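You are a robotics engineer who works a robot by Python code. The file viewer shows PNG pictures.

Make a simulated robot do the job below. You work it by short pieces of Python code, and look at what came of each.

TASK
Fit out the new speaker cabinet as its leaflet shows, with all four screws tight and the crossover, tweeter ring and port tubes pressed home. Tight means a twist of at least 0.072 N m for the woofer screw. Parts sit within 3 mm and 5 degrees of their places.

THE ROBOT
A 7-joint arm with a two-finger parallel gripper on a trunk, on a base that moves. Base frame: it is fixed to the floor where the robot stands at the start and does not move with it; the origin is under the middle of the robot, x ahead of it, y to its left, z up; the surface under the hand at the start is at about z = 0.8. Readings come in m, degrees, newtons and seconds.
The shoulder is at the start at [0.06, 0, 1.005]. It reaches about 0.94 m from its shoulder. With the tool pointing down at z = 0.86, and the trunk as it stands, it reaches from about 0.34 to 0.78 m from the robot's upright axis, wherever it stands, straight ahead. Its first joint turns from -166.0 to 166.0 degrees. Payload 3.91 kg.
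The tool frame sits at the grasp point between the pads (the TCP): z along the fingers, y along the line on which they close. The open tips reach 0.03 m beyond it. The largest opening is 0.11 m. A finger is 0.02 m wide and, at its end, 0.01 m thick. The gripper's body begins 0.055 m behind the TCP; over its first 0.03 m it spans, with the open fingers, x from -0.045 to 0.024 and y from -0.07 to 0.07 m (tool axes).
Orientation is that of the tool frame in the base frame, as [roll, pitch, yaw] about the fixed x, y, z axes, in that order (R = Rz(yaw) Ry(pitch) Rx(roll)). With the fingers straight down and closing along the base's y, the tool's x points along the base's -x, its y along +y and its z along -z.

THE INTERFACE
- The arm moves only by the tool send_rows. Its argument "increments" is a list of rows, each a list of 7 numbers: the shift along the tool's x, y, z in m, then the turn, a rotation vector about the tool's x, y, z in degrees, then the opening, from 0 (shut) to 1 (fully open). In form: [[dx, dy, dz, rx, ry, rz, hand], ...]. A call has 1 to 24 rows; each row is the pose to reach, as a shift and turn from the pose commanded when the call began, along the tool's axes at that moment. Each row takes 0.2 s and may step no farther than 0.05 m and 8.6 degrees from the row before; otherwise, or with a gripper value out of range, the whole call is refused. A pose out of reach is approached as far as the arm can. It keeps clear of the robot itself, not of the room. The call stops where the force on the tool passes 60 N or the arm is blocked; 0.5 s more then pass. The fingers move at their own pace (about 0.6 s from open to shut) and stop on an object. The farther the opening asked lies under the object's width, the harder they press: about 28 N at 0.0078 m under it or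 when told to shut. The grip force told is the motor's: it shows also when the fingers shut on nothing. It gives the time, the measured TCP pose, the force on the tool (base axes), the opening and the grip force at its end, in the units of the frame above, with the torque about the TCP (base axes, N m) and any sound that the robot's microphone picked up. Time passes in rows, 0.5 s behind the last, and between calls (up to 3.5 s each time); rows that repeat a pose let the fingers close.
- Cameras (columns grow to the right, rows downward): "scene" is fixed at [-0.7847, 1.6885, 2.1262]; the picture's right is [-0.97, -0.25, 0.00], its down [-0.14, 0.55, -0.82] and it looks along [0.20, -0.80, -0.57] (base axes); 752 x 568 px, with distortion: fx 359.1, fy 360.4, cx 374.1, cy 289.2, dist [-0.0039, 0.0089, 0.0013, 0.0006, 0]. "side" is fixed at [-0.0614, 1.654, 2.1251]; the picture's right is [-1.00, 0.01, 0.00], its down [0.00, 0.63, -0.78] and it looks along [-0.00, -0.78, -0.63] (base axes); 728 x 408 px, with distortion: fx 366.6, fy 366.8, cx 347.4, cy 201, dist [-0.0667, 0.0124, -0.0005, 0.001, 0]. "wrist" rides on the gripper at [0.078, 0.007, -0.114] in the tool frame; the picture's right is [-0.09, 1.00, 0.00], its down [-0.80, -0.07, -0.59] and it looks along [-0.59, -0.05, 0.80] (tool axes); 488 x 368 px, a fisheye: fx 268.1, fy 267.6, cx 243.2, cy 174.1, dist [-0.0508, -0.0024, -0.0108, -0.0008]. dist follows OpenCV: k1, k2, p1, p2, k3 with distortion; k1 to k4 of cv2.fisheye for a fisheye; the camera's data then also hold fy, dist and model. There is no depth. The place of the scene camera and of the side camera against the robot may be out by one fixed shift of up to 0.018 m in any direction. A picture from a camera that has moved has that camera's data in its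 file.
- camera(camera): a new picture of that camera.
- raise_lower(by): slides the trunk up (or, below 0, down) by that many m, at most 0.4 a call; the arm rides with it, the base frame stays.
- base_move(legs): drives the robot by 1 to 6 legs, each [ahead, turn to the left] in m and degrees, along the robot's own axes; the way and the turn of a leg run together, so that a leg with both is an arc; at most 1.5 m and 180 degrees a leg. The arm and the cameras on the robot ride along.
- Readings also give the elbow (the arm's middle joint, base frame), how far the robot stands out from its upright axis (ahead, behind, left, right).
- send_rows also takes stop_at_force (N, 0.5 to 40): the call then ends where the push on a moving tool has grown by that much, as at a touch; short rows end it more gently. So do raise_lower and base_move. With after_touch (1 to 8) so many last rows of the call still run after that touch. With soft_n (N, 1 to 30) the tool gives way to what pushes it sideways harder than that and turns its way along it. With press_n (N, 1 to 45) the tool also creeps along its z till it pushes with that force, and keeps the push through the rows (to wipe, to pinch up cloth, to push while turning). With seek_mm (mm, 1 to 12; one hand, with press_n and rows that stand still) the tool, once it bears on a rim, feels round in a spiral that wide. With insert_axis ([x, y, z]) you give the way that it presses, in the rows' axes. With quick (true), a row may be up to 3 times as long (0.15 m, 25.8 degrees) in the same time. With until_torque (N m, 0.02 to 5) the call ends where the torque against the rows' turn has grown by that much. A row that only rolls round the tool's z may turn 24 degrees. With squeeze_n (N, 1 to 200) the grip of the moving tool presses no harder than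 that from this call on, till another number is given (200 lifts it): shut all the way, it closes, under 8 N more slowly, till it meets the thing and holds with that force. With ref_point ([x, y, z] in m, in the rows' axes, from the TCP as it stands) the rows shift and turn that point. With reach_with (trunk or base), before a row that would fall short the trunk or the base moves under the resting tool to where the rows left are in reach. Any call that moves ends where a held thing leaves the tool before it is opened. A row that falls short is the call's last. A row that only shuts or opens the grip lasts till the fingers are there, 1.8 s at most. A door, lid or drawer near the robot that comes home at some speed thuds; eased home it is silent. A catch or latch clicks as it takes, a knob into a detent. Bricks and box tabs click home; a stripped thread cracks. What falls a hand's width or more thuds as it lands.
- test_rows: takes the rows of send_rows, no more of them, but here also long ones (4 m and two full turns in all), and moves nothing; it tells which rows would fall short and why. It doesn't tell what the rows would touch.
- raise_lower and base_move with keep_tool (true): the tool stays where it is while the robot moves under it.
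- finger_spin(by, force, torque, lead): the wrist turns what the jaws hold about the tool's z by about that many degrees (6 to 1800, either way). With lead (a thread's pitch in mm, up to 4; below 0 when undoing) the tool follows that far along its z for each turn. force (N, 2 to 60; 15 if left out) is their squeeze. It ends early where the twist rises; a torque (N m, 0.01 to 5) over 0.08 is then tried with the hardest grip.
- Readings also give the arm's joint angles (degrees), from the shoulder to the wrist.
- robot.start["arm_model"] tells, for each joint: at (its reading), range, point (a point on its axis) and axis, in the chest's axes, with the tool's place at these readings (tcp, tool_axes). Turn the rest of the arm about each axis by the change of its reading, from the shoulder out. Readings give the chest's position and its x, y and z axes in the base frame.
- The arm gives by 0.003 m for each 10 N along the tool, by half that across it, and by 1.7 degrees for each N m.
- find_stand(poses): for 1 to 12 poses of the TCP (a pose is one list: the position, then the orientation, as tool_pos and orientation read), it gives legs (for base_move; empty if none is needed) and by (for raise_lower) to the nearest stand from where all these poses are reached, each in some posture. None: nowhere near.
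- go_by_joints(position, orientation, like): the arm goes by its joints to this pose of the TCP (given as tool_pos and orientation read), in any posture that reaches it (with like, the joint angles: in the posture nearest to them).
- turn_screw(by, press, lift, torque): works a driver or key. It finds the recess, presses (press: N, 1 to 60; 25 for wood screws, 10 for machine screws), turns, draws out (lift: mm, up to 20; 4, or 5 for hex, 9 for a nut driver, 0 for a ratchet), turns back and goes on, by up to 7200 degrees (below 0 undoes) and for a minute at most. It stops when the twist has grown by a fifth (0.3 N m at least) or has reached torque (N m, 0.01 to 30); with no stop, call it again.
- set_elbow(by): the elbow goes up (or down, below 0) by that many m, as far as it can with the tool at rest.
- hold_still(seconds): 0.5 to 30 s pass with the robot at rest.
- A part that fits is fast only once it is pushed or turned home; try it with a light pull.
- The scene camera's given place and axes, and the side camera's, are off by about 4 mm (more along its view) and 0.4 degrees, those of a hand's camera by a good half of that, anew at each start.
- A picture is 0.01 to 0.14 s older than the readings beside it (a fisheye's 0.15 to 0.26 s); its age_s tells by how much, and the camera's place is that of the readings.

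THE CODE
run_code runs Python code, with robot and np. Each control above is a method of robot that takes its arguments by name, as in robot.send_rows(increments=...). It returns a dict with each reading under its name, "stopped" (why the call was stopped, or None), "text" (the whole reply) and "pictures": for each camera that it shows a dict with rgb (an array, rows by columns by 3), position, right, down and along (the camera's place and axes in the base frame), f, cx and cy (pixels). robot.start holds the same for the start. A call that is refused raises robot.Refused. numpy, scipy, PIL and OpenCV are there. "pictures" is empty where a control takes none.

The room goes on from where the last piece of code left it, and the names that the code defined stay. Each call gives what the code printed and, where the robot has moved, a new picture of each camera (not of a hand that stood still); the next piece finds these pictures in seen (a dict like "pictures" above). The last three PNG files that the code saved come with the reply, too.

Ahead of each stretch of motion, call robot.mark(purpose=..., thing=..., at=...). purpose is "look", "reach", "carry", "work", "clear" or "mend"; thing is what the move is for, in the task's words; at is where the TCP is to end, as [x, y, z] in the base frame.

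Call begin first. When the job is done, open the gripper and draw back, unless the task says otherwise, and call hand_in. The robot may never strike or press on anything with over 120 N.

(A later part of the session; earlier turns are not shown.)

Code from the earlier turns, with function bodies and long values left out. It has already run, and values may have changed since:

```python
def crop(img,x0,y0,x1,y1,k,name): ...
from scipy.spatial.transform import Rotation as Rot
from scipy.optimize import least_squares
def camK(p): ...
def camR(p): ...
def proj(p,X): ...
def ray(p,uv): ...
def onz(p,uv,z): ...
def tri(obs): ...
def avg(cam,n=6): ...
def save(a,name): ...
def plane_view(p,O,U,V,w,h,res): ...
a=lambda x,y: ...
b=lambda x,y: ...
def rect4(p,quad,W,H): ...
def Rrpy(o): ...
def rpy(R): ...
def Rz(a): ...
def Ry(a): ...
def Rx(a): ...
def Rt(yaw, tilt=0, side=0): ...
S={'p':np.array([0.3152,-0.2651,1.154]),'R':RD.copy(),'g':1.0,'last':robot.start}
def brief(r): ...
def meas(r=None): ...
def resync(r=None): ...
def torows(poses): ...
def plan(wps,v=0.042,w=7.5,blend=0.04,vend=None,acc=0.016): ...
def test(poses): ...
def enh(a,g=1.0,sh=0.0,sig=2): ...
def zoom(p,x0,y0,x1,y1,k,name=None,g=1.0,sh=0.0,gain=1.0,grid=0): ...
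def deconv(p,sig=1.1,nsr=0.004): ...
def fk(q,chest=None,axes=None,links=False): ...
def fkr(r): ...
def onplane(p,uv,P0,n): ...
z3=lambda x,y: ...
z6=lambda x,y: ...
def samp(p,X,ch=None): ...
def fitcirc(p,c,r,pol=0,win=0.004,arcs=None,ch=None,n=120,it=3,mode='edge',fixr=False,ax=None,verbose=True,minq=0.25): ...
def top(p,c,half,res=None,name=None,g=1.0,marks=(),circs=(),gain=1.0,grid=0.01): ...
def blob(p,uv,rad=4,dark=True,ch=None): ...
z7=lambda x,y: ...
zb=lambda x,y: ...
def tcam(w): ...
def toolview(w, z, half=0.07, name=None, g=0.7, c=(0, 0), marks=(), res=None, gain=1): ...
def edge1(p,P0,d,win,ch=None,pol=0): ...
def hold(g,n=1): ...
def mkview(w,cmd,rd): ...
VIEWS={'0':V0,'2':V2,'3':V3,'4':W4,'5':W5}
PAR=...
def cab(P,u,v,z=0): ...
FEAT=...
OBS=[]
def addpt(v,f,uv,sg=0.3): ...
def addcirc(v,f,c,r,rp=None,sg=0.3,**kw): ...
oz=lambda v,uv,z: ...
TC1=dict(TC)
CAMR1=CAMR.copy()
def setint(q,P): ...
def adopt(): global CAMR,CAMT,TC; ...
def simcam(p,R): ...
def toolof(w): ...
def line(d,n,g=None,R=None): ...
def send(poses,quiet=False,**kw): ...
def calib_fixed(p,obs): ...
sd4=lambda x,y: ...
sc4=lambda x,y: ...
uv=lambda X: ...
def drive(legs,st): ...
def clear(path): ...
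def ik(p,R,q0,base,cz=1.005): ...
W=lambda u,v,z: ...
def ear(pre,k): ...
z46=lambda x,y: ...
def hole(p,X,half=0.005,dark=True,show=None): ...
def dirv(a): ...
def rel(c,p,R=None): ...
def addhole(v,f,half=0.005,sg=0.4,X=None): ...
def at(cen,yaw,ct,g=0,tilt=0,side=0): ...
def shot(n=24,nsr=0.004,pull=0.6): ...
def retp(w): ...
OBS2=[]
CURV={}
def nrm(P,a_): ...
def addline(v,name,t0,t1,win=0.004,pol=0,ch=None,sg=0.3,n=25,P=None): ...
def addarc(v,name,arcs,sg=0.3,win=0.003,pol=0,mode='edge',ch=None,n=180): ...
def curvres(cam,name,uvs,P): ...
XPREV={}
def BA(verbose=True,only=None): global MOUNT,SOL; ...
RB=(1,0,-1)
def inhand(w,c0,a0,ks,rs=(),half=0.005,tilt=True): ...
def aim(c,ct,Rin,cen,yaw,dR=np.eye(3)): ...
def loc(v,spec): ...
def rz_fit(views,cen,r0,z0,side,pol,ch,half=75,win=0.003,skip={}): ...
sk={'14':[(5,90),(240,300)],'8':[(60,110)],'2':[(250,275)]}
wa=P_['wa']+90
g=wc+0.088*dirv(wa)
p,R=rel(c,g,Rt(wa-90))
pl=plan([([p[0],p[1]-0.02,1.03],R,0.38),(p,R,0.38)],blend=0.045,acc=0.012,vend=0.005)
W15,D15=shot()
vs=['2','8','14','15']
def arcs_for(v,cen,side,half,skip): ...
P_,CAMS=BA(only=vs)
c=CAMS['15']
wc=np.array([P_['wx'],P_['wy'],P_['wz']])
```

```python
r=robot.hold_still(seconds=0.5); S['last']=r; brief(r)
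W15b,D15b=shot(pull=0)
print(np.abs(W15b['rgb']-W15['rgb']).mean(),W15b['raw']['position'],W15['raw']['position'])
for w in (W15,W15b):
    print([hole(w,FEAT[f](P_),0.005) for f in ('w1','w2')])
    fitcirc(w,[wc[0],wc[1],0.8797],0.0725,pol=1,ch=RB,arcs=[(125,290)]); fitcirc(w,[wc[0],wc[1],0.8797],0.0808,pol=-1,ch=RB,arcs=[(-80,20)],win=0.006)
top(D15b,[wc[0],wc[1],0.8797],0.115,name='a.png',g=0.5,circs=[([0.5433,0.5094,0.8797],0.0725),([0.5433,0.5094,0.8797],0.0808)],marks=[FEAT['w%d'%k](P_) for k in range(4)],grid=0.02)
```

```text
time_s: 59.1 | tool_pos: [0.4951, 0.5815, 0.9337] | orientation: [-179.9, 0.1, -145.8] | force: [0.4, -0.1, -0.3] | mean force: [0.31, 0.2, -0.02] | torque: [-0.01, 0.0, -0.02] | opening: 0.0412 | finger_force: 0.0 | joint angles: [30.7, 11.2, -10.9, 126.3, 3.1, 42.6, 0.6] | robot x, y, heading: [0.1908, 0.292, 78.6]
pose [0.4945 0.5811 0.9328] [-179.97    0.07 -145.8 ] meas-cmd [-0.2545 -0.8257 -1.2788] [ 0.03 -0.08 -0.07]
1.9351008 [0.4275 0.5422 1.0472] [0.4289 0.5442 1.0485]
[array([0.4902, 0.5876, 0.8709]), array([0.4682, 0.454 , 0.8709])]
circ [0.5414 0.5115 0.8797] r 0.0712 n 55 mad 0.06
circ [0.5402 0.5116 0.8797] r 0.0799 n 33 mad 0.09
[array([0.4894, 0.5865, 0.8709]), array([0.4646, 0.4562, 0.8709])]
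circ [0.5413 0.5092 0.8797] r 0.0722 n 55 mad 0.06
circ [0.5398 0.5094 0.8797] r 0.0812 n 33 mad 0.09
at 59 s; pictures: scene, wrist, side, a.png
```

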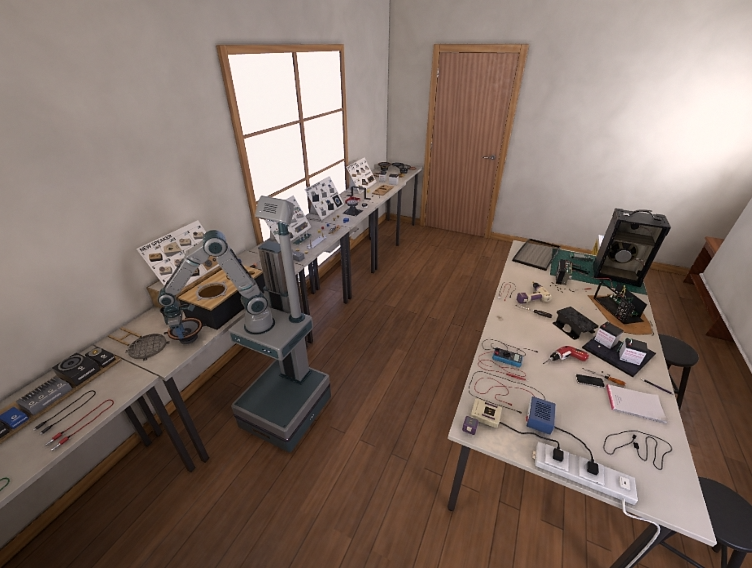

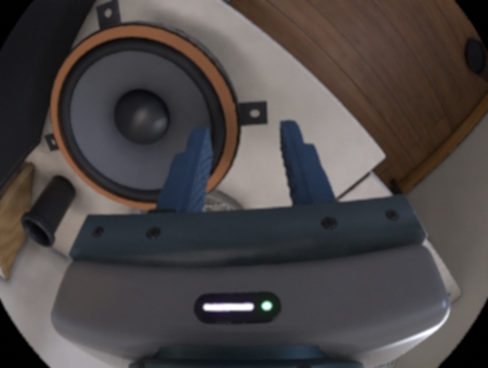

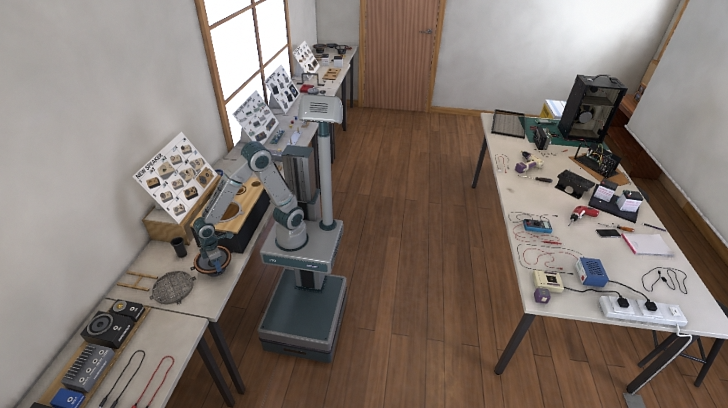

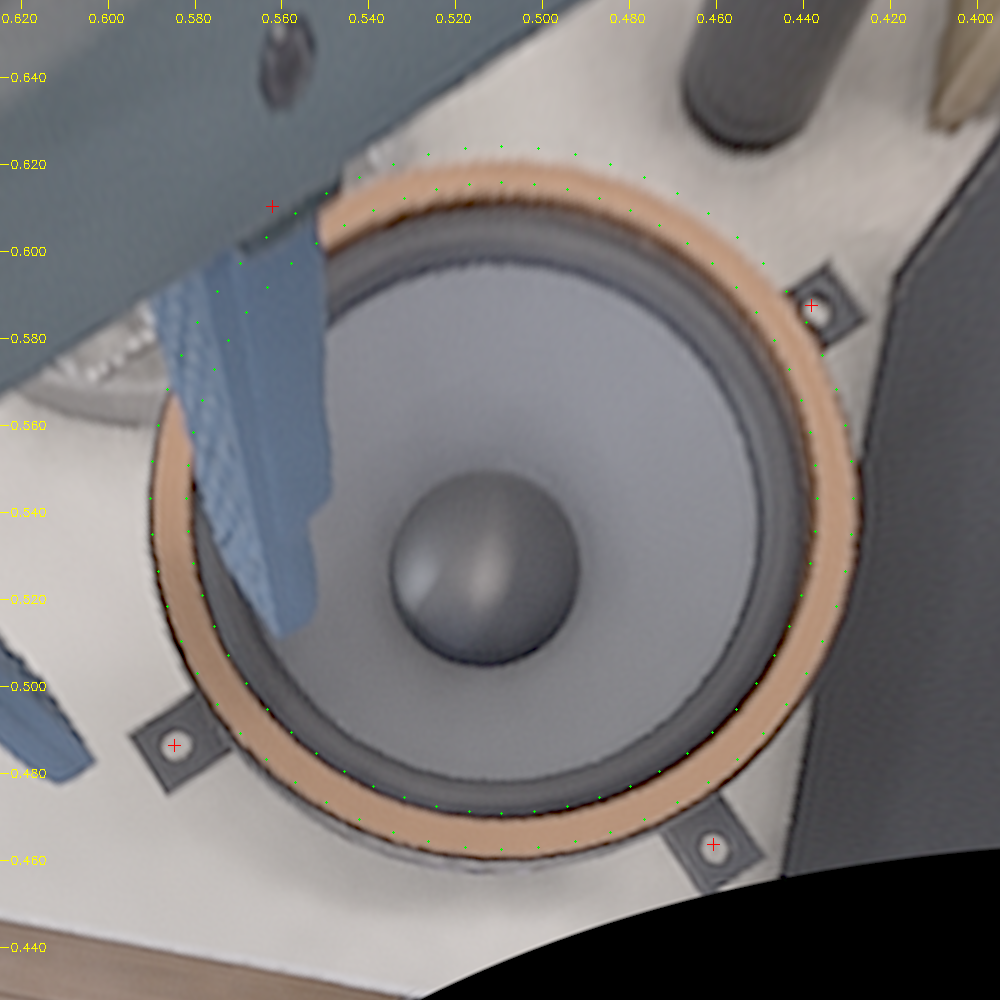

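```python
import inspect
OBS[:]=[o for o in OBS if o[0]!='15']; OBS2[:]=[o for o in OBS2 if o[0]!='15']; VIEWS['15']=W15b; CAMS['15']=W15b
for k in list(XPREV):
    if k.startswith('v15_'): XPREV[k]=0
addhole('15','w1',0.005,0.3); addhole('15','w2',0.005,0.3)
addarc('15','wi',[(125,225)],pol=1,ch=RB); addarc('15','wo',[(-85,20)],pol=-1,ch=RB,win=0.005)
PSIG={'5':4,'6':1.5,'2':2,'9':2,'12':2,'14':2,'1':2,'3':3}
def BA(verbose=True,only=None,show=None):
    global SOL,MOUNT
    keys=list(PAR); vk=[k for k in VIEWS if any(o[0]==k for o in OBS+OBS2)]; n=len(keys)
    def mount(x):
        m=x[n:n+6]; return np.array([0.0772,0.006,-0.115])+m[:3],Rot.from_rotvec(m[3:],degrees=True).as_matrix()@CAMR1
    def cam(k,d,P,tm,Rm):
        R=Rot.from_rotvec(d[3:],degrees=True).as_matrix()@VIEWS[k]['tR']; p=VIEWS[k]['tp']+d[:3]
        q=setint(dict(VIEWS[k]),P); q['position']=p+R@tm; Rc=R@Rm; q['right'],q['down'],q['along']=Rc.T; q['tp2']=p; q['tR2']=R; return q
    def fv(x,i):
        k=vk[i]; P=dict(zip(keys,x[:n])); d=x[n+6+6*i:n+12+6*i]; c_=cam(k,d,P,*mount(x)); res=[]
        ob=[o for o in OBS if o[0]==k]
        if ob:
            X=np.array([FEAT[o[1]](P) for o in ob]); res+=list(((proj(c_,X)-np.array([o[2] for o in ob]))/np.array([o[3] for o in ob])[:,None]).ravel())
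            res+=[(P[o[4][0]]-o[4][1]/P['fs']*(c_['position'][2]-X[j,2]))/0.0004 for j,o in enumerate(ob) if o[4]]
        for v,name,uvs,sg in OBS2:
            if v==k and len(uvs): res+=list(curvres(c_,name,uvs,P)/sg/np.sqrt(max(1,len(uvs)/3)))
        return np.r_[res,d[:3]/np.array([.0007,.0007,.0007])/PSIG.get(k,1),d[3:]/0.12/PSIG.get(k,1)]
    def f0(x):
        P=dict(zip(keys,x[:n])); m=x[n:n+6]; tm,Rm=mount(x); res=[(P[k]-PAR[k][0])/PAR[k][1] for k in keys]+list(m[:3]/0.002)+list(m[3:]/0.3)
        q=setint(dict(TC1),P); q['position']=tm; q['right'],q['down'],q['along']=Rm.T
        for y in (.045,-.045): res+=list((proj(q,[P['tipx'],y,P['tipz']])[0]-proj(TC1,[0,y,.03])[0])/0.4)
        return np.array(res)
    names=keys+['m%d'%i for i in range(6)]+['v%s_%d'%(k,j) for k in vk for j in range(6)]
    x=np.array([XPREV.get(nm,PAR[nm][0] if nm in PAR else 0.) for nm in names]); h=1e-6
    for it in range(10):
        rs=[f0(x)]+[fv(x,i) for i in range(len(vk))]; off=np.r_[0,np.cumsum([len(a_) for a_ in rs])]; J=np.zeros((off[-1],len(x))); r_=np.concatenate(rs)
        for j in range(len(x)):
            x2=x.copy(); x2[j]+=h
            if j<n+6: J[:,j]=(np.concatenate([f0(x2)]+[fv(x2,i) for i in range(len(vk))])-r_)/h
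            else: i=(j-n-6)//6; J[off[i+1]:off[i+2],j]=(fv(x2,i)-rs[i+1])/h
        w_=1/np.sqrt(np.sqrt(1+(r_/2.5)**2)); dx=np.linalg.lstsq(J*w_[:,None],-r_*w_,rcond=None)[0]; x+=dx
        if np.linalg.norm(J@dx)<0.1: break
    XPREV.update(zip(names,x)); P=dict(zip(keys,x[:n])); tm,Rm=mount(x); SOL=P; MOUNT=(tm,Rm)
    cams={k:cam(k,x[n+6+6*vk.index(k):n+12+6*vk.index(k)] if k in vk else np.zeros(6),P,tm,Rm) for k in VIEWS}
    if verbose:
        print({k:round(float(v),4) for k,v in P.items() if show is None or k.startswith(show)}); print('mount',tm*1000,x[n+3:n+6],'cost',r_@r_/2)
        for i,k in enumerate(vk):
            if only and k not in only: continue
            d=x[n+6+6*i:n+12+6*i]; print(k,(d[:3]*1000).round(2),d[3:].round(2),[(o[1],(proj(cams[k],FEAT[o[1]](P))[0]-o[2]).round(1).tolist()) for o in OBS if o[0]==k],[(o[1],round(float(curvres(cams[k],o[1],o[2],P).mean()),2),round(float(curvres(cams[k],o[1],o[2],P).std()),2)) for o in OBS2 if o[0]==k and len(o[2])])
    return P,cams
P_,CAMS=BA(); adopt(); c=CAMS['15']; wc=np.array([P_['wx'],P_['wy'],P_['wz']])
for nm,a_ in (('outer top',(0.081,0.879,'far',-1,RB)),('outer bottom',(0.082,0.876,'near',-1,RB)),('inner top',(0.0725,0.879,'near',1,RB)),('inner bottom',(0.074,0.875,'far',1,RB)),('roll far',(0.062,0.872,'far',-1,None)),('roll near',(0.062,0.872,'near',-1,None))):
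    print(nm,end=' '); rz_fit(vs,wc+np.array([P_['wdx'],P_['wdy'],0]),*a_,skip=sk)
```

```text
circ [0.5426 0.5089 0.8782] r 0.0731 n 50 mad 0.05
circ [0.5414 0.5086 0.8782] r 0.0813 n 53 mad 0.13
{'cx': 0.5337, 'cy': 0.2587, 'cz': 0.9507, 'ca': -10.8269, 'rb': 0.0938, 'rh': 0.0725, 'pz': 0.8205, 'pd': 0.0358, 'tv': -0.172, 'pv': -0.2423, 'pu': 0.0696, 'rp': 0.0244, 'rt': 0.0379, 'tz': 0.0017, 'ev': -0.297, 'eu': 0.1221, 'tipz': 0.0284, 'tipx': -0.0, 'fs': 1.004, 'dk': -0.0027, 'dcx': 0.5376, 'dcy': -0.1666, 'gx': 0.8957, 'gy': 0.5813, 'gz': 0.8135, 'ga': 34.1726, 'rx': 0.7108, 'ry': 0.6153, 'rz': 0.8041, 'ra': 35.3752, 'wx': 0.5432, 'wy': 0.5094, 'wz': 0.8706, 'wa': 34.2204, 'rgo': 0.0827, 'el': 0.1289, 'wt': 0.8785, 'wri': 0.0727, 'wro': 0.0811, 'wdx': -0.0, 'wdy': 0.0002}
mount [  78.3672    6.4755 -114.0683] [ 0.0726 -0.2928  0.0101] cost 28.870780076762166
0 [0.14 0.04 0.06] [ 0.02 -0.02 -0.04] [('S1', [-0.2, 0.1]), ('S3', [-0.1, 0.2]), ('TW', [0.2, -0.2]), ('PF', [0.1, 0.1])] []
2 [ 0.1  -0.66 -0.21] [ 0.02  0.05 -0.05] [('S1', [-0.1, -0.0]), ('S2', [-0.0, 0.1]), ('S3', [0.0, -0.1]), ('P1', [0.1, 0.0]), ('P2', [0.1, 0.1]), ('TW', [-0.1, -0.0]), ('PF', [-0.0, -0.1]), ('PB', [-0.1, -0.0]), ('w2', [0.1, 0.1]), ('w1', [0.0, -0.0]), ('w3', [0.5, -0.0])] [('left', 0.07, 0.26), ('right', -0.0, 0.3), ('wi', 0.01, 0.12), ('wo', 0.03, 0.23)]
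5 [ 0.43 -0.37  4.37] [-0.    0.08 -0.05] [('S3', [-0.1, 0.1]), ('S4', [-0.0, 0.0]), ('P1', [0.1, 0.0]), ('C', [0.0, -0.2])] [('near', 0.01, 0.15), ('far', 0.03, 0.08)]
6 [ 0.29 -0.6  -0.35] [ 0.01 -0.07  0.03] [('S3', [-0.0, 0.0]), ('S4', [-0.0, -0.0])] []
8 [ 0.17  0.75 -0.46] [ 0.03  0.03 -0.05] [('S2', [-0.1, -0.0]), ('g2', [-0.3, -0.1]), ('g3', [0.3, -0.2]), ('r3', [0.0, 0.7]), ('w2', [-0.2, 0.2]), ('w1', [-0.2, -0.2])] [('left', -0.09, 0.19), ('far', 0.06, 0.13), ('wi', -0.03, 0.12), ('wo', -0.02, 0.25)]
9 [-0.8   0.12 -0.4 ] [-0.16 -0.02 -0.04] [('g0', [0.1, -0.2]), ('g1', [0.1, -0.2]), ('g2', [-0.1, 0.1]), ('g3', [-0.2, 0.1]), ('r3', [0.5, 0.1]), ('w0', [-0.1, 0.0]), ('r2', [-0.9, 0.0]), ('G', [-0.6, 0.2])] []
1 [-0.47  0.36 -0.36] [-0.03  0.13  0.21] [('g0', [0.5, -0.3]), ('g3', [0.2, -0.0]), ('g1', [-0.4, 0.0])] []
10 [ 0.27 -0.13 -0.07] [ 0.01 -0.04  0.  ] [('g2', [0.3, 0.1]), ('g3', [-0.0, -0.1]), ('r3', [-0.2, -0.1]), ('G', [-0.3, 0.3])] []
12 [ 0.11 -0.84 -0.21] [-0.05 -0.01 -0.01] [] [('near', -0.0, 0.07), ('left', 0.02, 0.2), ('far', -0.04, 0.22), ('twr', -0.01, 0.08)]
13 [-0.7   0.08  0.04] [-0.    0.01  0.01] [] [('near', -0.04, 0.04), ('left', 0.0, 0.12), ('far', -0.01, 0.15)]
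14 [-0.25 -1.02  0.33] [ 0.04 -0.05  0.1 ] [('w1', [-0.1, 0.4]), ('w2', [-0.1, 0.3]), ('w3', [-0.1, -0.1])] [('near', -0.03, 0.05), ('left', 0.12, 0.28), ('left', -0.11, 0.21), ('far', -0.01, 0.11), ('wi', -0.02, 0.2), ('wo', -0.01, 0.28)]
15 [0.24 0.1  0.43] [ 0.01 -0.07  0.02] [('w1', [-0.0, -0.1]), ('w2', [-0.0, -0.2])] [('wi', 0.04, 0.08), ('wo', -0.0, 0.29)]
outer top far [0.0813 0.8782] mad 0.2 143
outer bottom near [0.0813 0.8772] mad 0.17 161
inner top near [0.0727 0.8787] mad 0.08 161
inner bottom far [0.0719 0.8792] mad 0.26 143
roll far far [0.0618 0.8731] mad 0.15 143
roll near near [0.0615 0.8725] mad 0.24 161
at 59 s; pictures: none, as the robot has not moved
```

```python
wa=P_['wa']+90; g=wc+0.087*dirv(wa); g[2]=0.8985
p,R=rel(c,g,Rt(wa-90)); print(p-S['p'])
pl=[(np.array([p[0],p[1],z]),R,0.345) for z in np.r_[np.linspace(S['p'][2],p[2]+0.012,6)[1:],np.linspace(p[2]+0.012,p[2],7)[1:]]]
r=send(pl,stop_at_force=2.0)
W16,D16=shot(pull=0)
toolview(D16,0.028,0.05,name='a.png',g=0.5)
```

```text
[-0.0004  0.0001 -0.0347]
time_s: 61.5 | tool_pos: [0.4933, 0.5817, 0.9076] | orientation: [-179.9, 0.1, -145.8] | force: [0.4, 0.4, 1.5] | torque: [-0.01, 0.01, 0.0] | opening: 0.0385 | finger_force: 0.0 | joint angles: [31.0, 14.1, -10.7, 128.1, 4.1, 38.1, -0.2] | joints allow a turn about the tool's z of: [230.0, -240.0] | robot x, y, heading: [0.1908, 0.292, 78.6] | stopped in row 9: the force on the tool changed by as much as was asked; the commanded pose now lies on the row's line, as far along as the tool got
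  cmd [0.4943 0.582  0.9076] err [-1.0169 -0.3124  0.    ]
pose [0.493  0.5812 0.9073] [-179.91    0.09 -145.79] meas-cmd [-1.3059 -0.7658 -0.3496] [ 0.02 -0.27 -0.06]
at 61 s; pictures: scene, wrist, side, a.png
```

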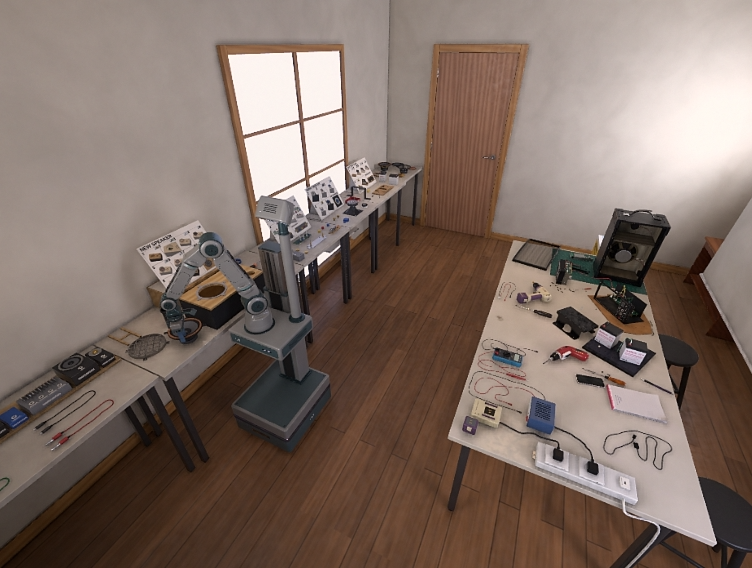

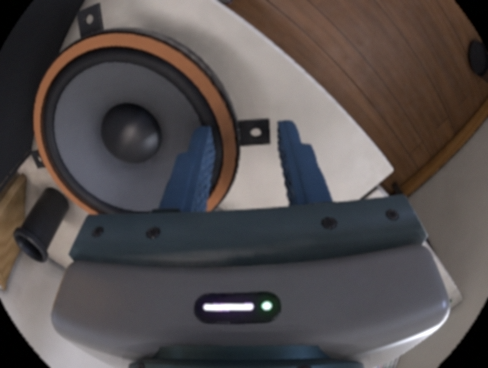

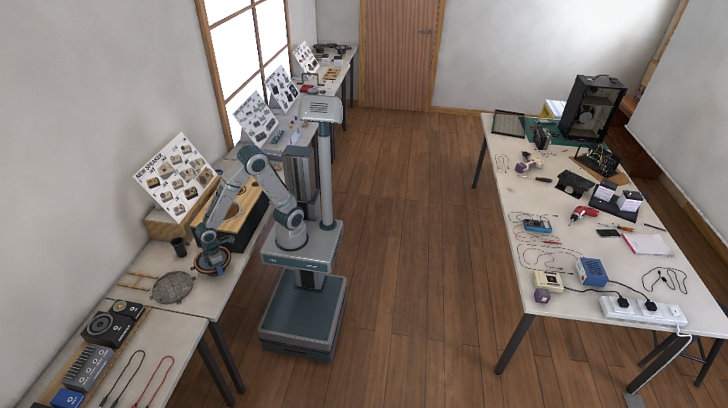

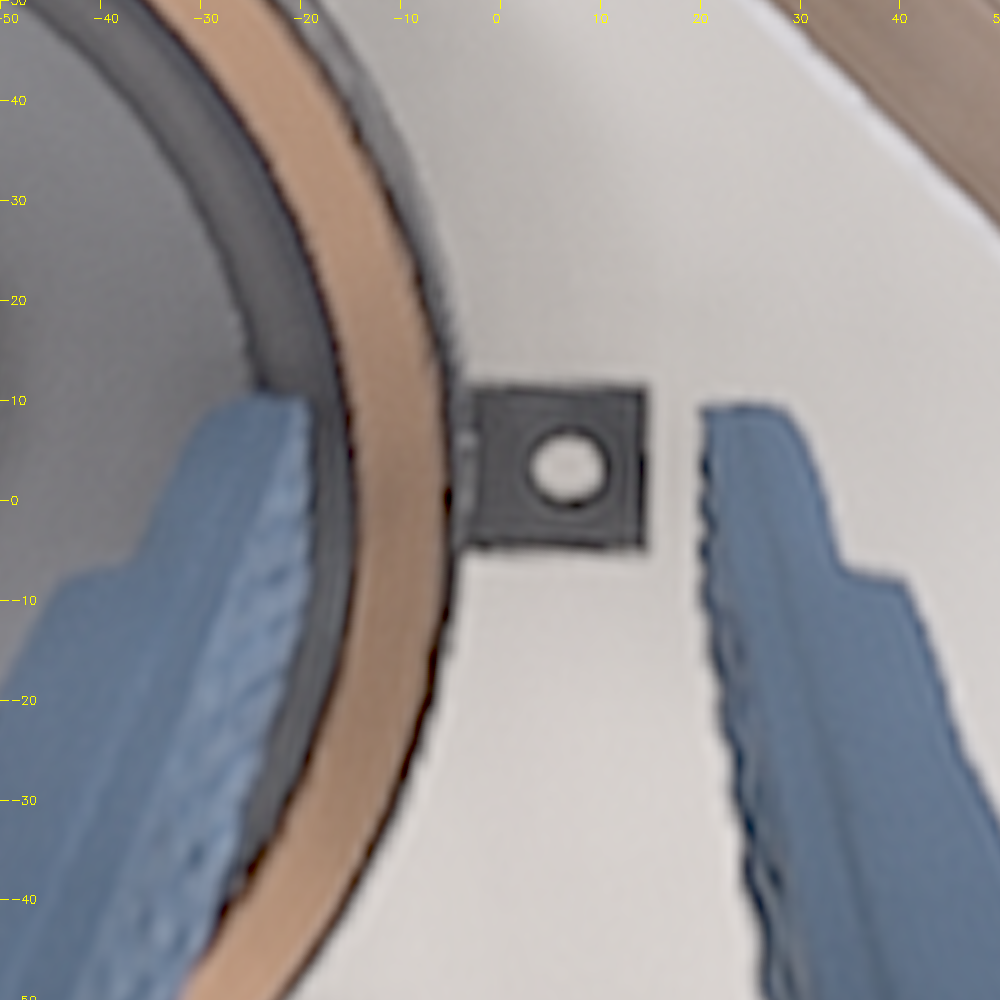

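```python
wa=P_['wa']+45; g=wc+0.0712*dirv(wa); g[2]=0.914
p,R=rel(c,g,Rt(wa-90))
robot.mark(purpose='reach',thing='woofer',at=[g[0],g[1],0.903])
pm,Rm=rel(c,wc+0.079*dirv(wa+22)+np.array([0,0,0.052]),Rt(wa-68))
pl=plan([(S['p']+np.array([0,0,0.012]),None,0.345),(pm,Rm,0.3),(p+np.array([0,0,0.008]),R,0.245),(p,R,0.245)],v=0.03,acc=0.012,blend=0.008,vend=0.004)
r=send(pl,quiet=True)
r=send(line([0,0,-0.018],9),stop_at_force=2.0)
W17,D17=shot(pull=0)
toolview(D17,0.028,0.05,name='a.png',g=0.5)
```

```text
time_s: 65.7 | tool_pos: [0.5564, 0.5789, 0.9011] | orientation: [-179.9, -0.4, 169.5] | force: [-1.1, -0.4, -0.5] | torque: [-0.03, 0.01, -0.06] | opening: 0.0275 | finger_force: 0.3 | joint angles: [29.7, 21.5, -19.4, 118.9, 10.9, 41.6, 33.1] | joints allow a turn about the tool's z of: [190.0, -270.0] | robot x, y, heading: [0.1908, 0.292, 78.6] | stopped in row 8: the force on the tool changed by as much as was asked; the commanded pose now lies on the row's line, as far along as the tool got
  cmd [0.5566 0.58   0.9011] err [-0.1604 -1.1174  0.    ]
pose [0.5563 0.5797 0.9008] [-179.89   -0.42  169.4 ] meas-cmd [-0.2549 -0.298  -0.3368] [-0.1   0.29  0.13]
at 66 s; pictures: scene, wrist, side, a.png
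```

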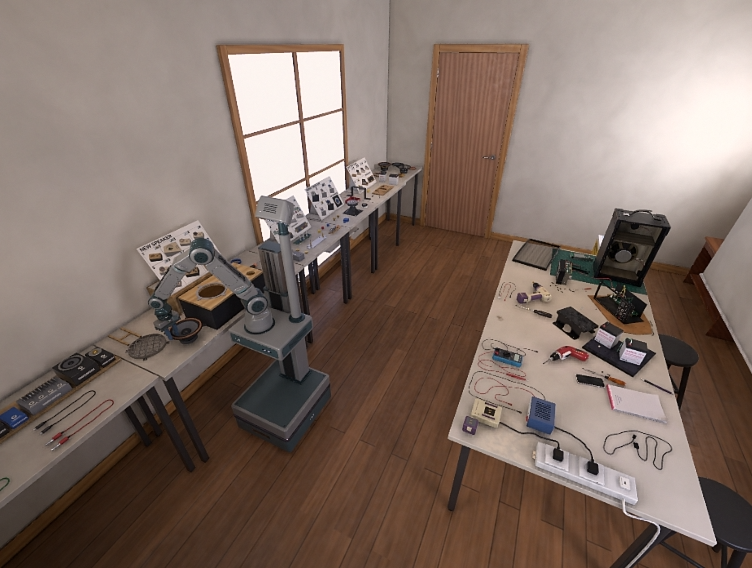

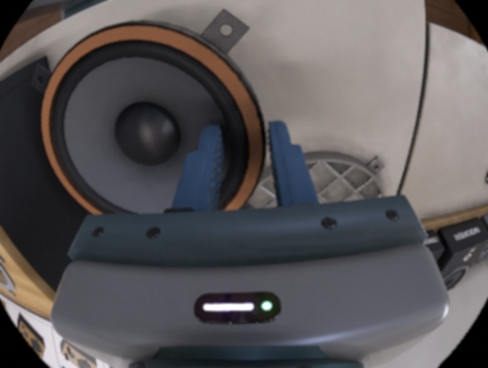

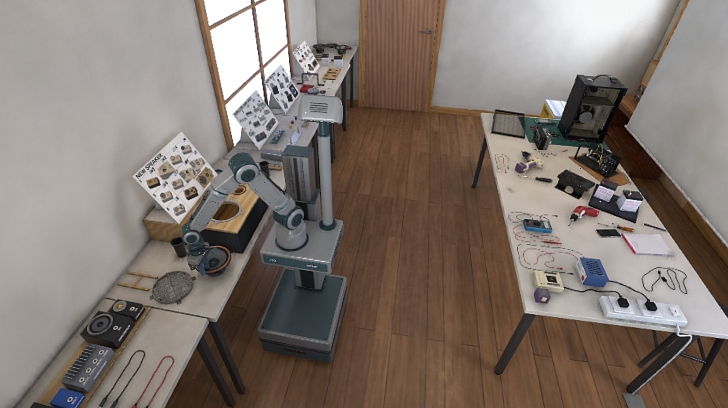

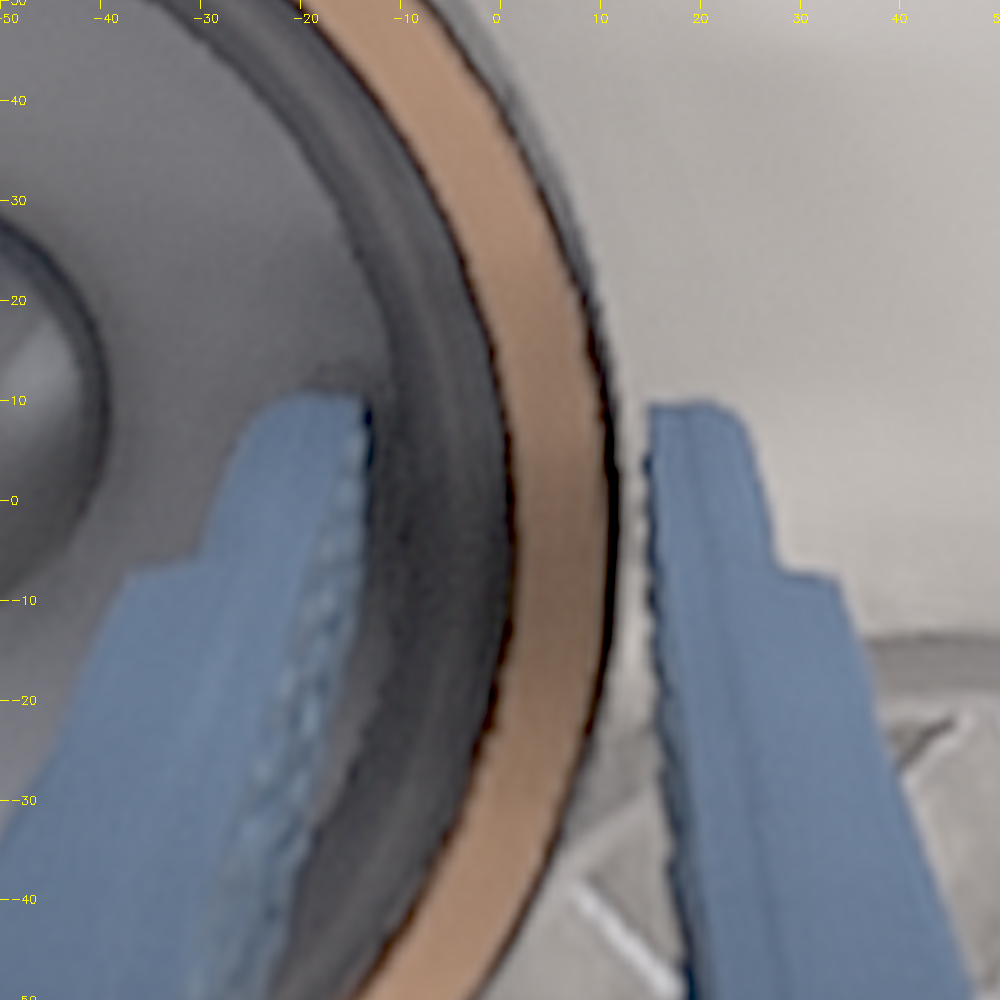

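```python
p=S['p']+np.array([0,0,0.0012])+S['R']@np.array([0,0.0002,0]); R=S['R']
r=send([(p,R,0.245),(p,R,0.0),(p,R,0.0)])
W18,D18=shot(12,pull=0)
r=send(line([0,0,0.010],5)+[(p+np.array([0,0,0.010]),R,0)]*3)
W19,D19=shot(pull=0)
toolview(D18,0.028,0.12,name='a.png',g=0.5,c=(0.01,-0.05)); toolview(D19,0.028,0.12,name='b.png',g=0.5,c=(0.01,-0.05))
```

```text
time_s: 66.5 | tool_pos: [0.5553, 0.5807, 0.9031] | orientation: [-179.8, -0.5, 169.5] | force: [0.8, 0.2, 0.5] | mean force: [1.03, 1.04, -0.08] | torque: [-0.11, 0.03, 0.1] | opening: 0.0226 | finger_force: 27.9 | joint angles: [29.5, 21.4, -19.5, 118.7, 10.7, 42.0, 33.2] | joints allow a turn about the tool's z of: [190.0, -270.0] | robot x, y, heading: [0.1908, 0.292, 78.6]
  cmd [0.5566 0.5802 0.9023] err [-1.2977  0.4861  0.7998]
pose [0.5558 0.5813 0.9023] [-179.8    -0.51  169.49] meas-cmd [-0.76    1.0611  0.0108] [-0.17  0.4   0.22]
time_s: 68.5 | tool_pos: [0.5558, 0.5804, 0.9136] | orientation: [-180.0, -0.2, 169.3] | force: [-0.7, 0.4, 0.0] | mean force: [-0.38, -0.97, -2.53] | torque: [0.02, 0.03, 0.01] | opening: 0.0 | finger_force: 19.7 | joint angles: [29.0, 20.1, -20.0, 118.4, 10.0, 43.1, 34.0] | joints allow a turn about the tool's z of: [190.0, -270.0] | robot x, y, heading: [0.1908, 0.292, 78.6] | stopped in row 8: the held thing left the tool; the commanded pose is now the measured one
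  cmd [0.5558 0.5804 0.9136] err [0. 0. 0.]
pose [0.556  0.5808 0.9137] [-179.96   -0.18  169.29] meas-cmd [0.2358 0.4423 0.1457] [-0.05 -0.01 -0.01]
at 69 s; pictures: scene, wrist, side, a.png, b.png
```

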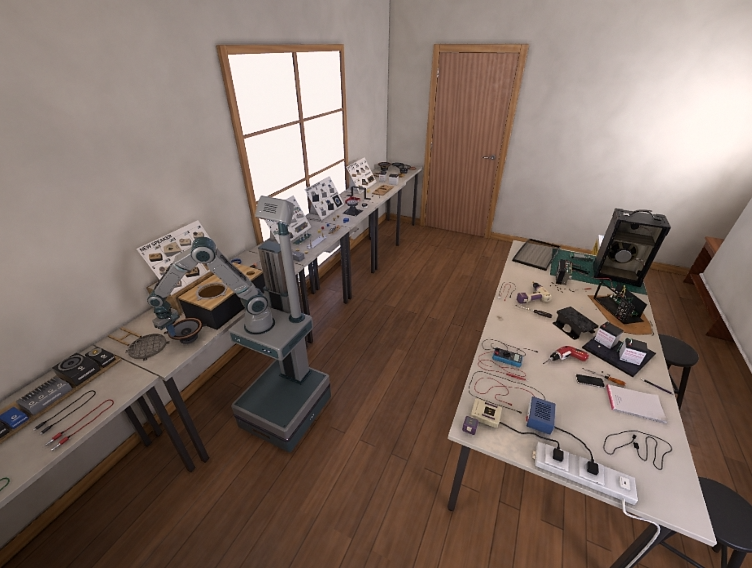

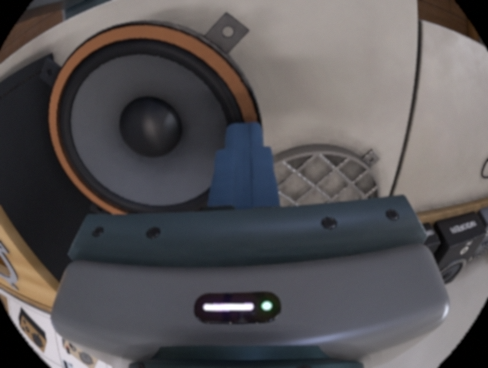

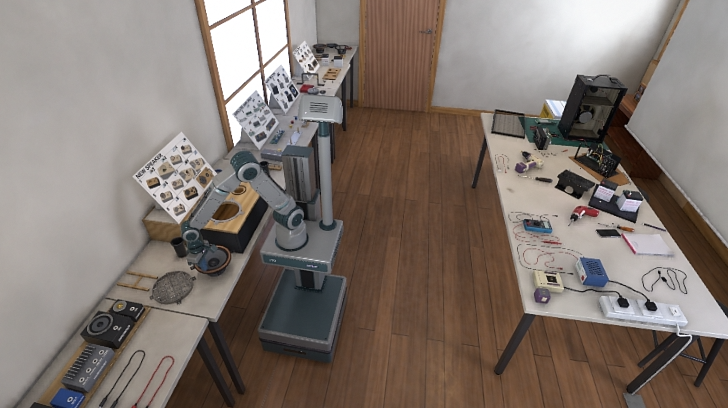

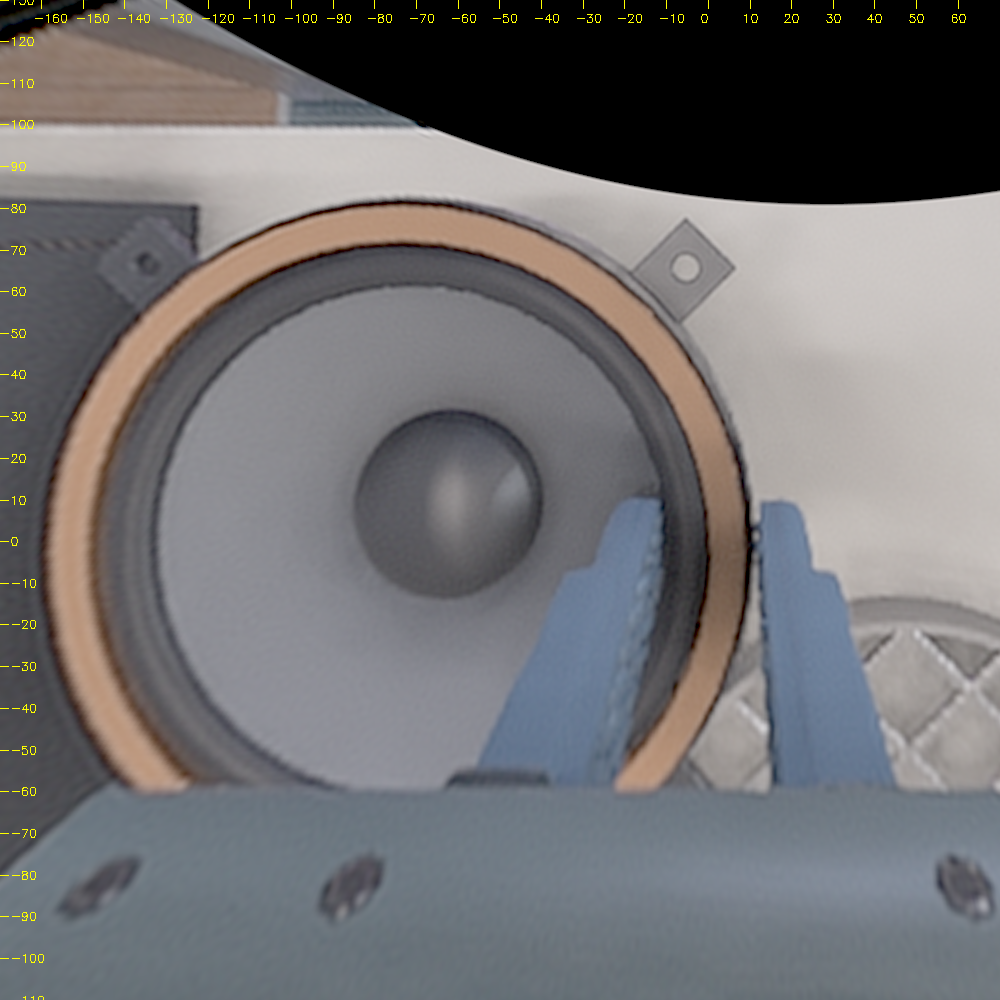

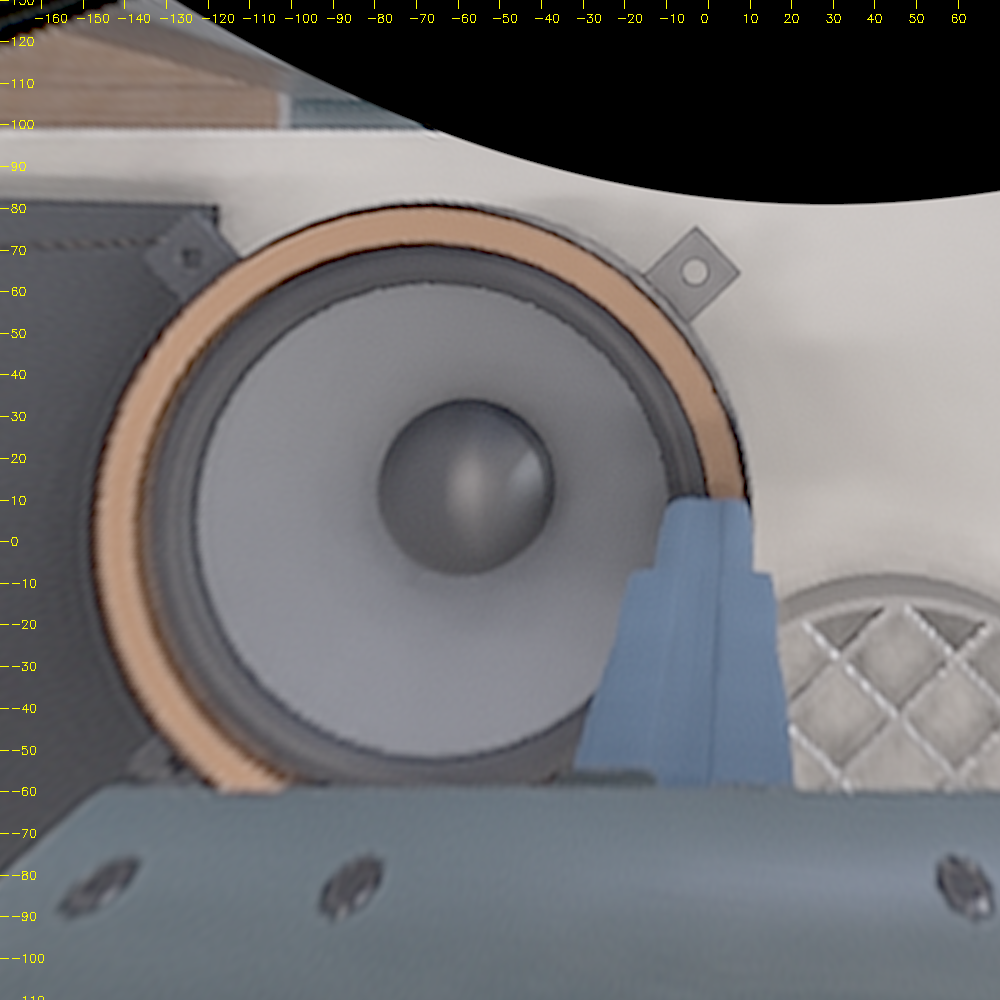

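```python
def wfit(w,cen,a0,ks,arcs_i,arcs_o,tilt=0.0,zfix=None,verbose=True,half=0.005):
    """woofer pose (ear plane centre, R) in w's frame; cen,a0: start guess; w may be a world or tool camera; up=+1 world, -1 tool"""
    up=1 if w['position'][2]>cen[2] else -1; cen=np.array(cen,float); dz=(SOL['wt']-SOL['wz'])*up
    H=[proj(w,hole(w,cen+SOL['rb']*dirv(a0+90*k),half))[0] for k in ks]; E=[]
    for r_,arcs,pol in ((SOL['wri'],arcs_i,1),(SOL['wro'],arcs_o,-1)):
        if not arcs: continue
        c_,r2,Pp=fitcirc(w,cen+np.array([0,0,dz]),r_,pol=pol,win=0.004,arcs=arcs,ch=RB,verbose=False); g=np.abs(np.linalg.norm((Pp-c_)[:,:2],axis=1)-r2)<0.0006; E.append((proj(w,Pp[g]),r_))
    def pose(x): return x[:3],Rot.from_rotvec([x[4],x[5],0],degrees=True).as_matrix()@Rz(x[3])
    def f(x):
        c_,R_=pose(x); res=[]
        for k,u in zip(ks,H): res+=list((proj(w,c_+R_@(SOL['rb']*dirv(90*k)))[0]-u)/0.3)
        for uvs,r_ in E:
            cc=c_+R_[:,2]*dz; X=onplane(w,uvs,cc,R_[:,2]); res+=list((np.linalg.norm(X-cc,axis=1)-r_)/0.0003/np.sqrt(len(uvs)/4))
        return np.array(res+[x[4]/(tilt+1e-2),x[5]/(tilt+1e-2),(x[2]-cen[2])/(zfix or 0.005)])
    so=least_squares(f,[*cen,a0,0,0],x_scale=[.001]*3+[.3]*3)
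    if verbose: print('woofer',so.x[:3]*1000,so.x[3:],'res',so.fun[:2*len(ks)].round(1),round(so.cost,1))
    return pose(so.x)
for w in (W17,W18,W19): o=wfit(w,wc,P_['wa'],[1],[(100,230)],[(-100,-50),(-180,-140)],tilt=0.0 if w is not W18 else 1)
wc2=o[0]; wa2=np.degrees(np.arctan2(o[1][1,0],o[1][0,0])); print(wc2,wa2)
zoom(D19,190,110,300,215,9,'a.png',g=0.6)
zoom(D18,190,100,300,205,9,'b.png',g=0.6)
zoom(avg('scene',10),155,300,215,355,16,'c.png',g=0.55)
```

```text
woofer [543.7072 510.3889 871.1646] [34.3865 -0.0002 -0.0001] res [ 0.3 -0.4] 1.2
woofer [543.0277 510.0006 870.3376] [34.2048 -0.4143 -0.0268] res [ 0.1 -0.1] 0.7
woofer [543.6788 510.2433 871.884 ] [36.4395 -0.      0.0002] res [-0.2  0.3] 1.1
[0.5437 0.5102 0.8719] 36.439499171633294
at 69 s; pictures: a.png, b.png, c.png
```

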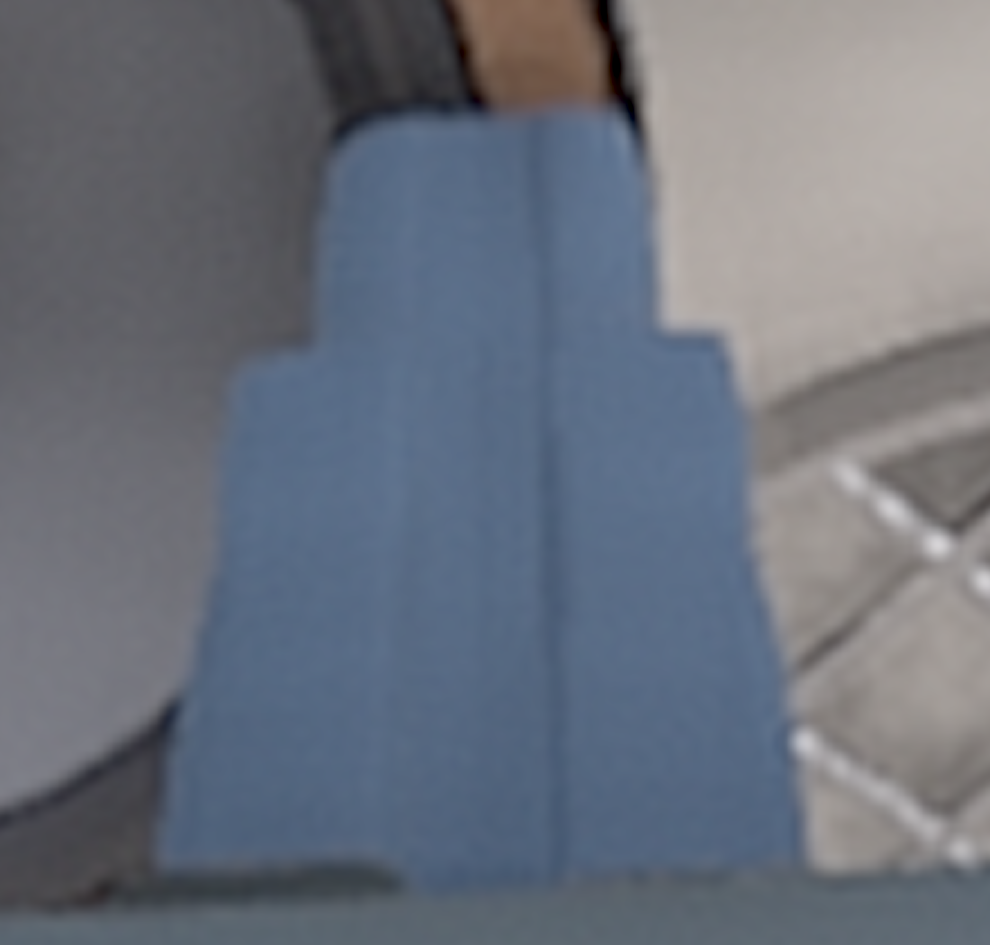

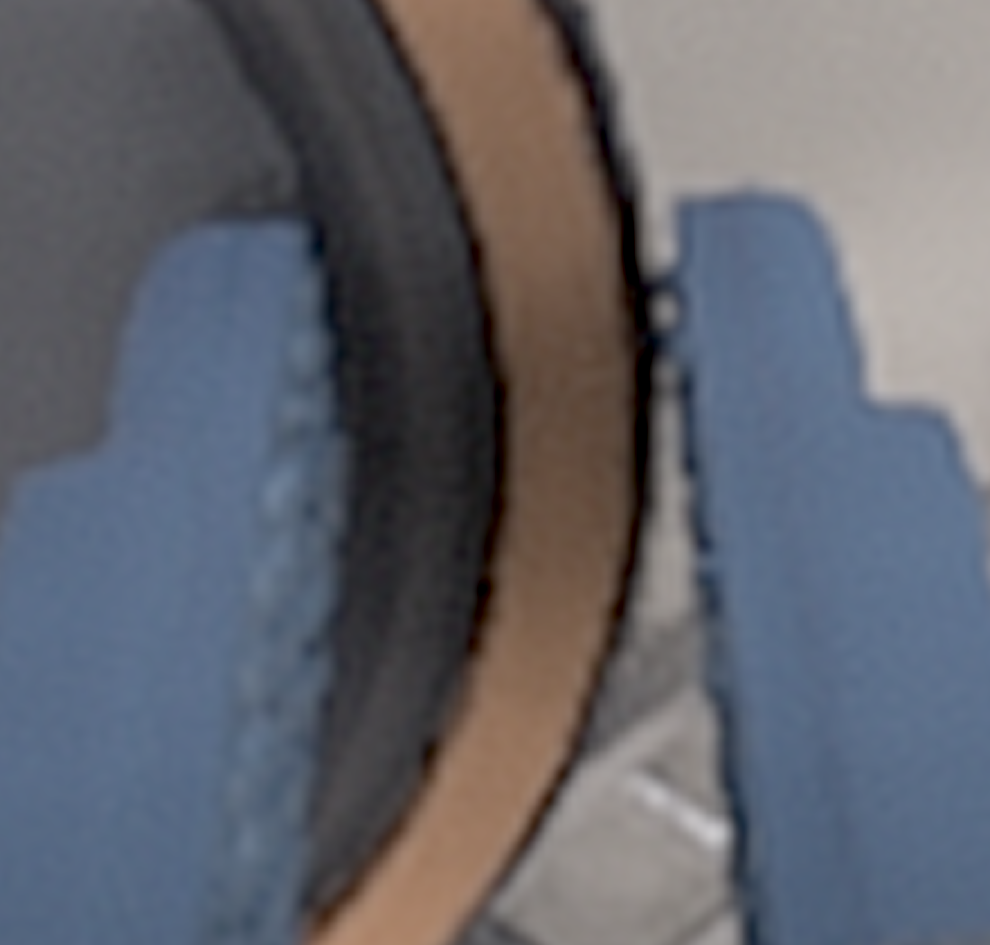

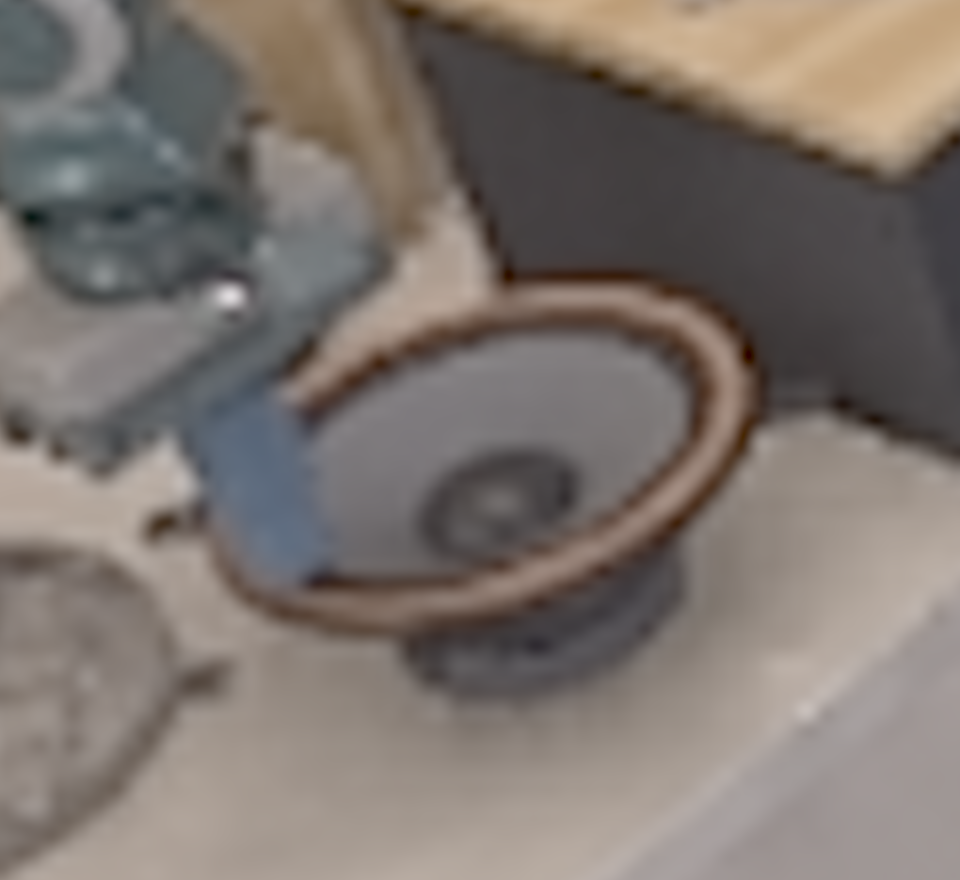

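```python
robot.mark(purpose='mend',thing='woofer',at=[wc2[0],wc2[1],0.9025])
S['g']=0.0
W19['tp2'],W19['tR2']=W19['tp'],W19['tR']
p,R=rel(W19,[wc2[0]-0.0002,wc2[1]-0.0003,0.903],Rt(wa2-45))
pl=plan([(S['p']+np.array([0,-0.005,0.012]),None,0.05),(p+np.array([0,0.005,0.026]),R,0.75),(p+np.array([0,0,0.012]),R,0.8),(p,R,0.8)],v=0.02,acc=0.008,blend=0.008,vend=0.003)
pl+=[pl[-1]]
r=send(pl)
W20,D20=shot(pull=0)
o=wfit(tcam(W20),[0,0,0.032],45,[0,3],[(-80,80)],[(-130,-100),(100,130)],tilt=0.3)
toolview(D20,0.028,0.11,name='a.png',g=0.5)
```

```text
time_s: 71.0 | tool_pos: [0.5432, 0.509, 0.9037] | orientation: [179.8, -0.1, 171.5] | force: [-1.1, 0.3, 0.8] | torque: [0.01, 0.01, 0.03] | opening: 0.0872 | finger_force: 0.5 | joint angles: [34.7, 16.0, -21.9, 127.2, 9.9, 38.3, 23.4] | joints allow a turn about the tool's z of: [200.0, -270.0] | robot x, y, heading: [0.1908, 0.292, 78.6]
  cmd [0.5432 0.5095 0.9029] err [-0.043  -0.501   0.8457]
pose [0.5441 0.509  0.9038] [179.8   -0.12 171.53] meas-cmd [ 0.87   -0.5146  0.9425] [0.17 0.08 0.08]
woofer [ 0.6699  0.4438 32.5527] [44.9902  0.5951  0.2212] res [-2.3  1.4 -1.6 -1.6] 17.2
at 71 s; pictures: scene, wrist, side, a.png
```

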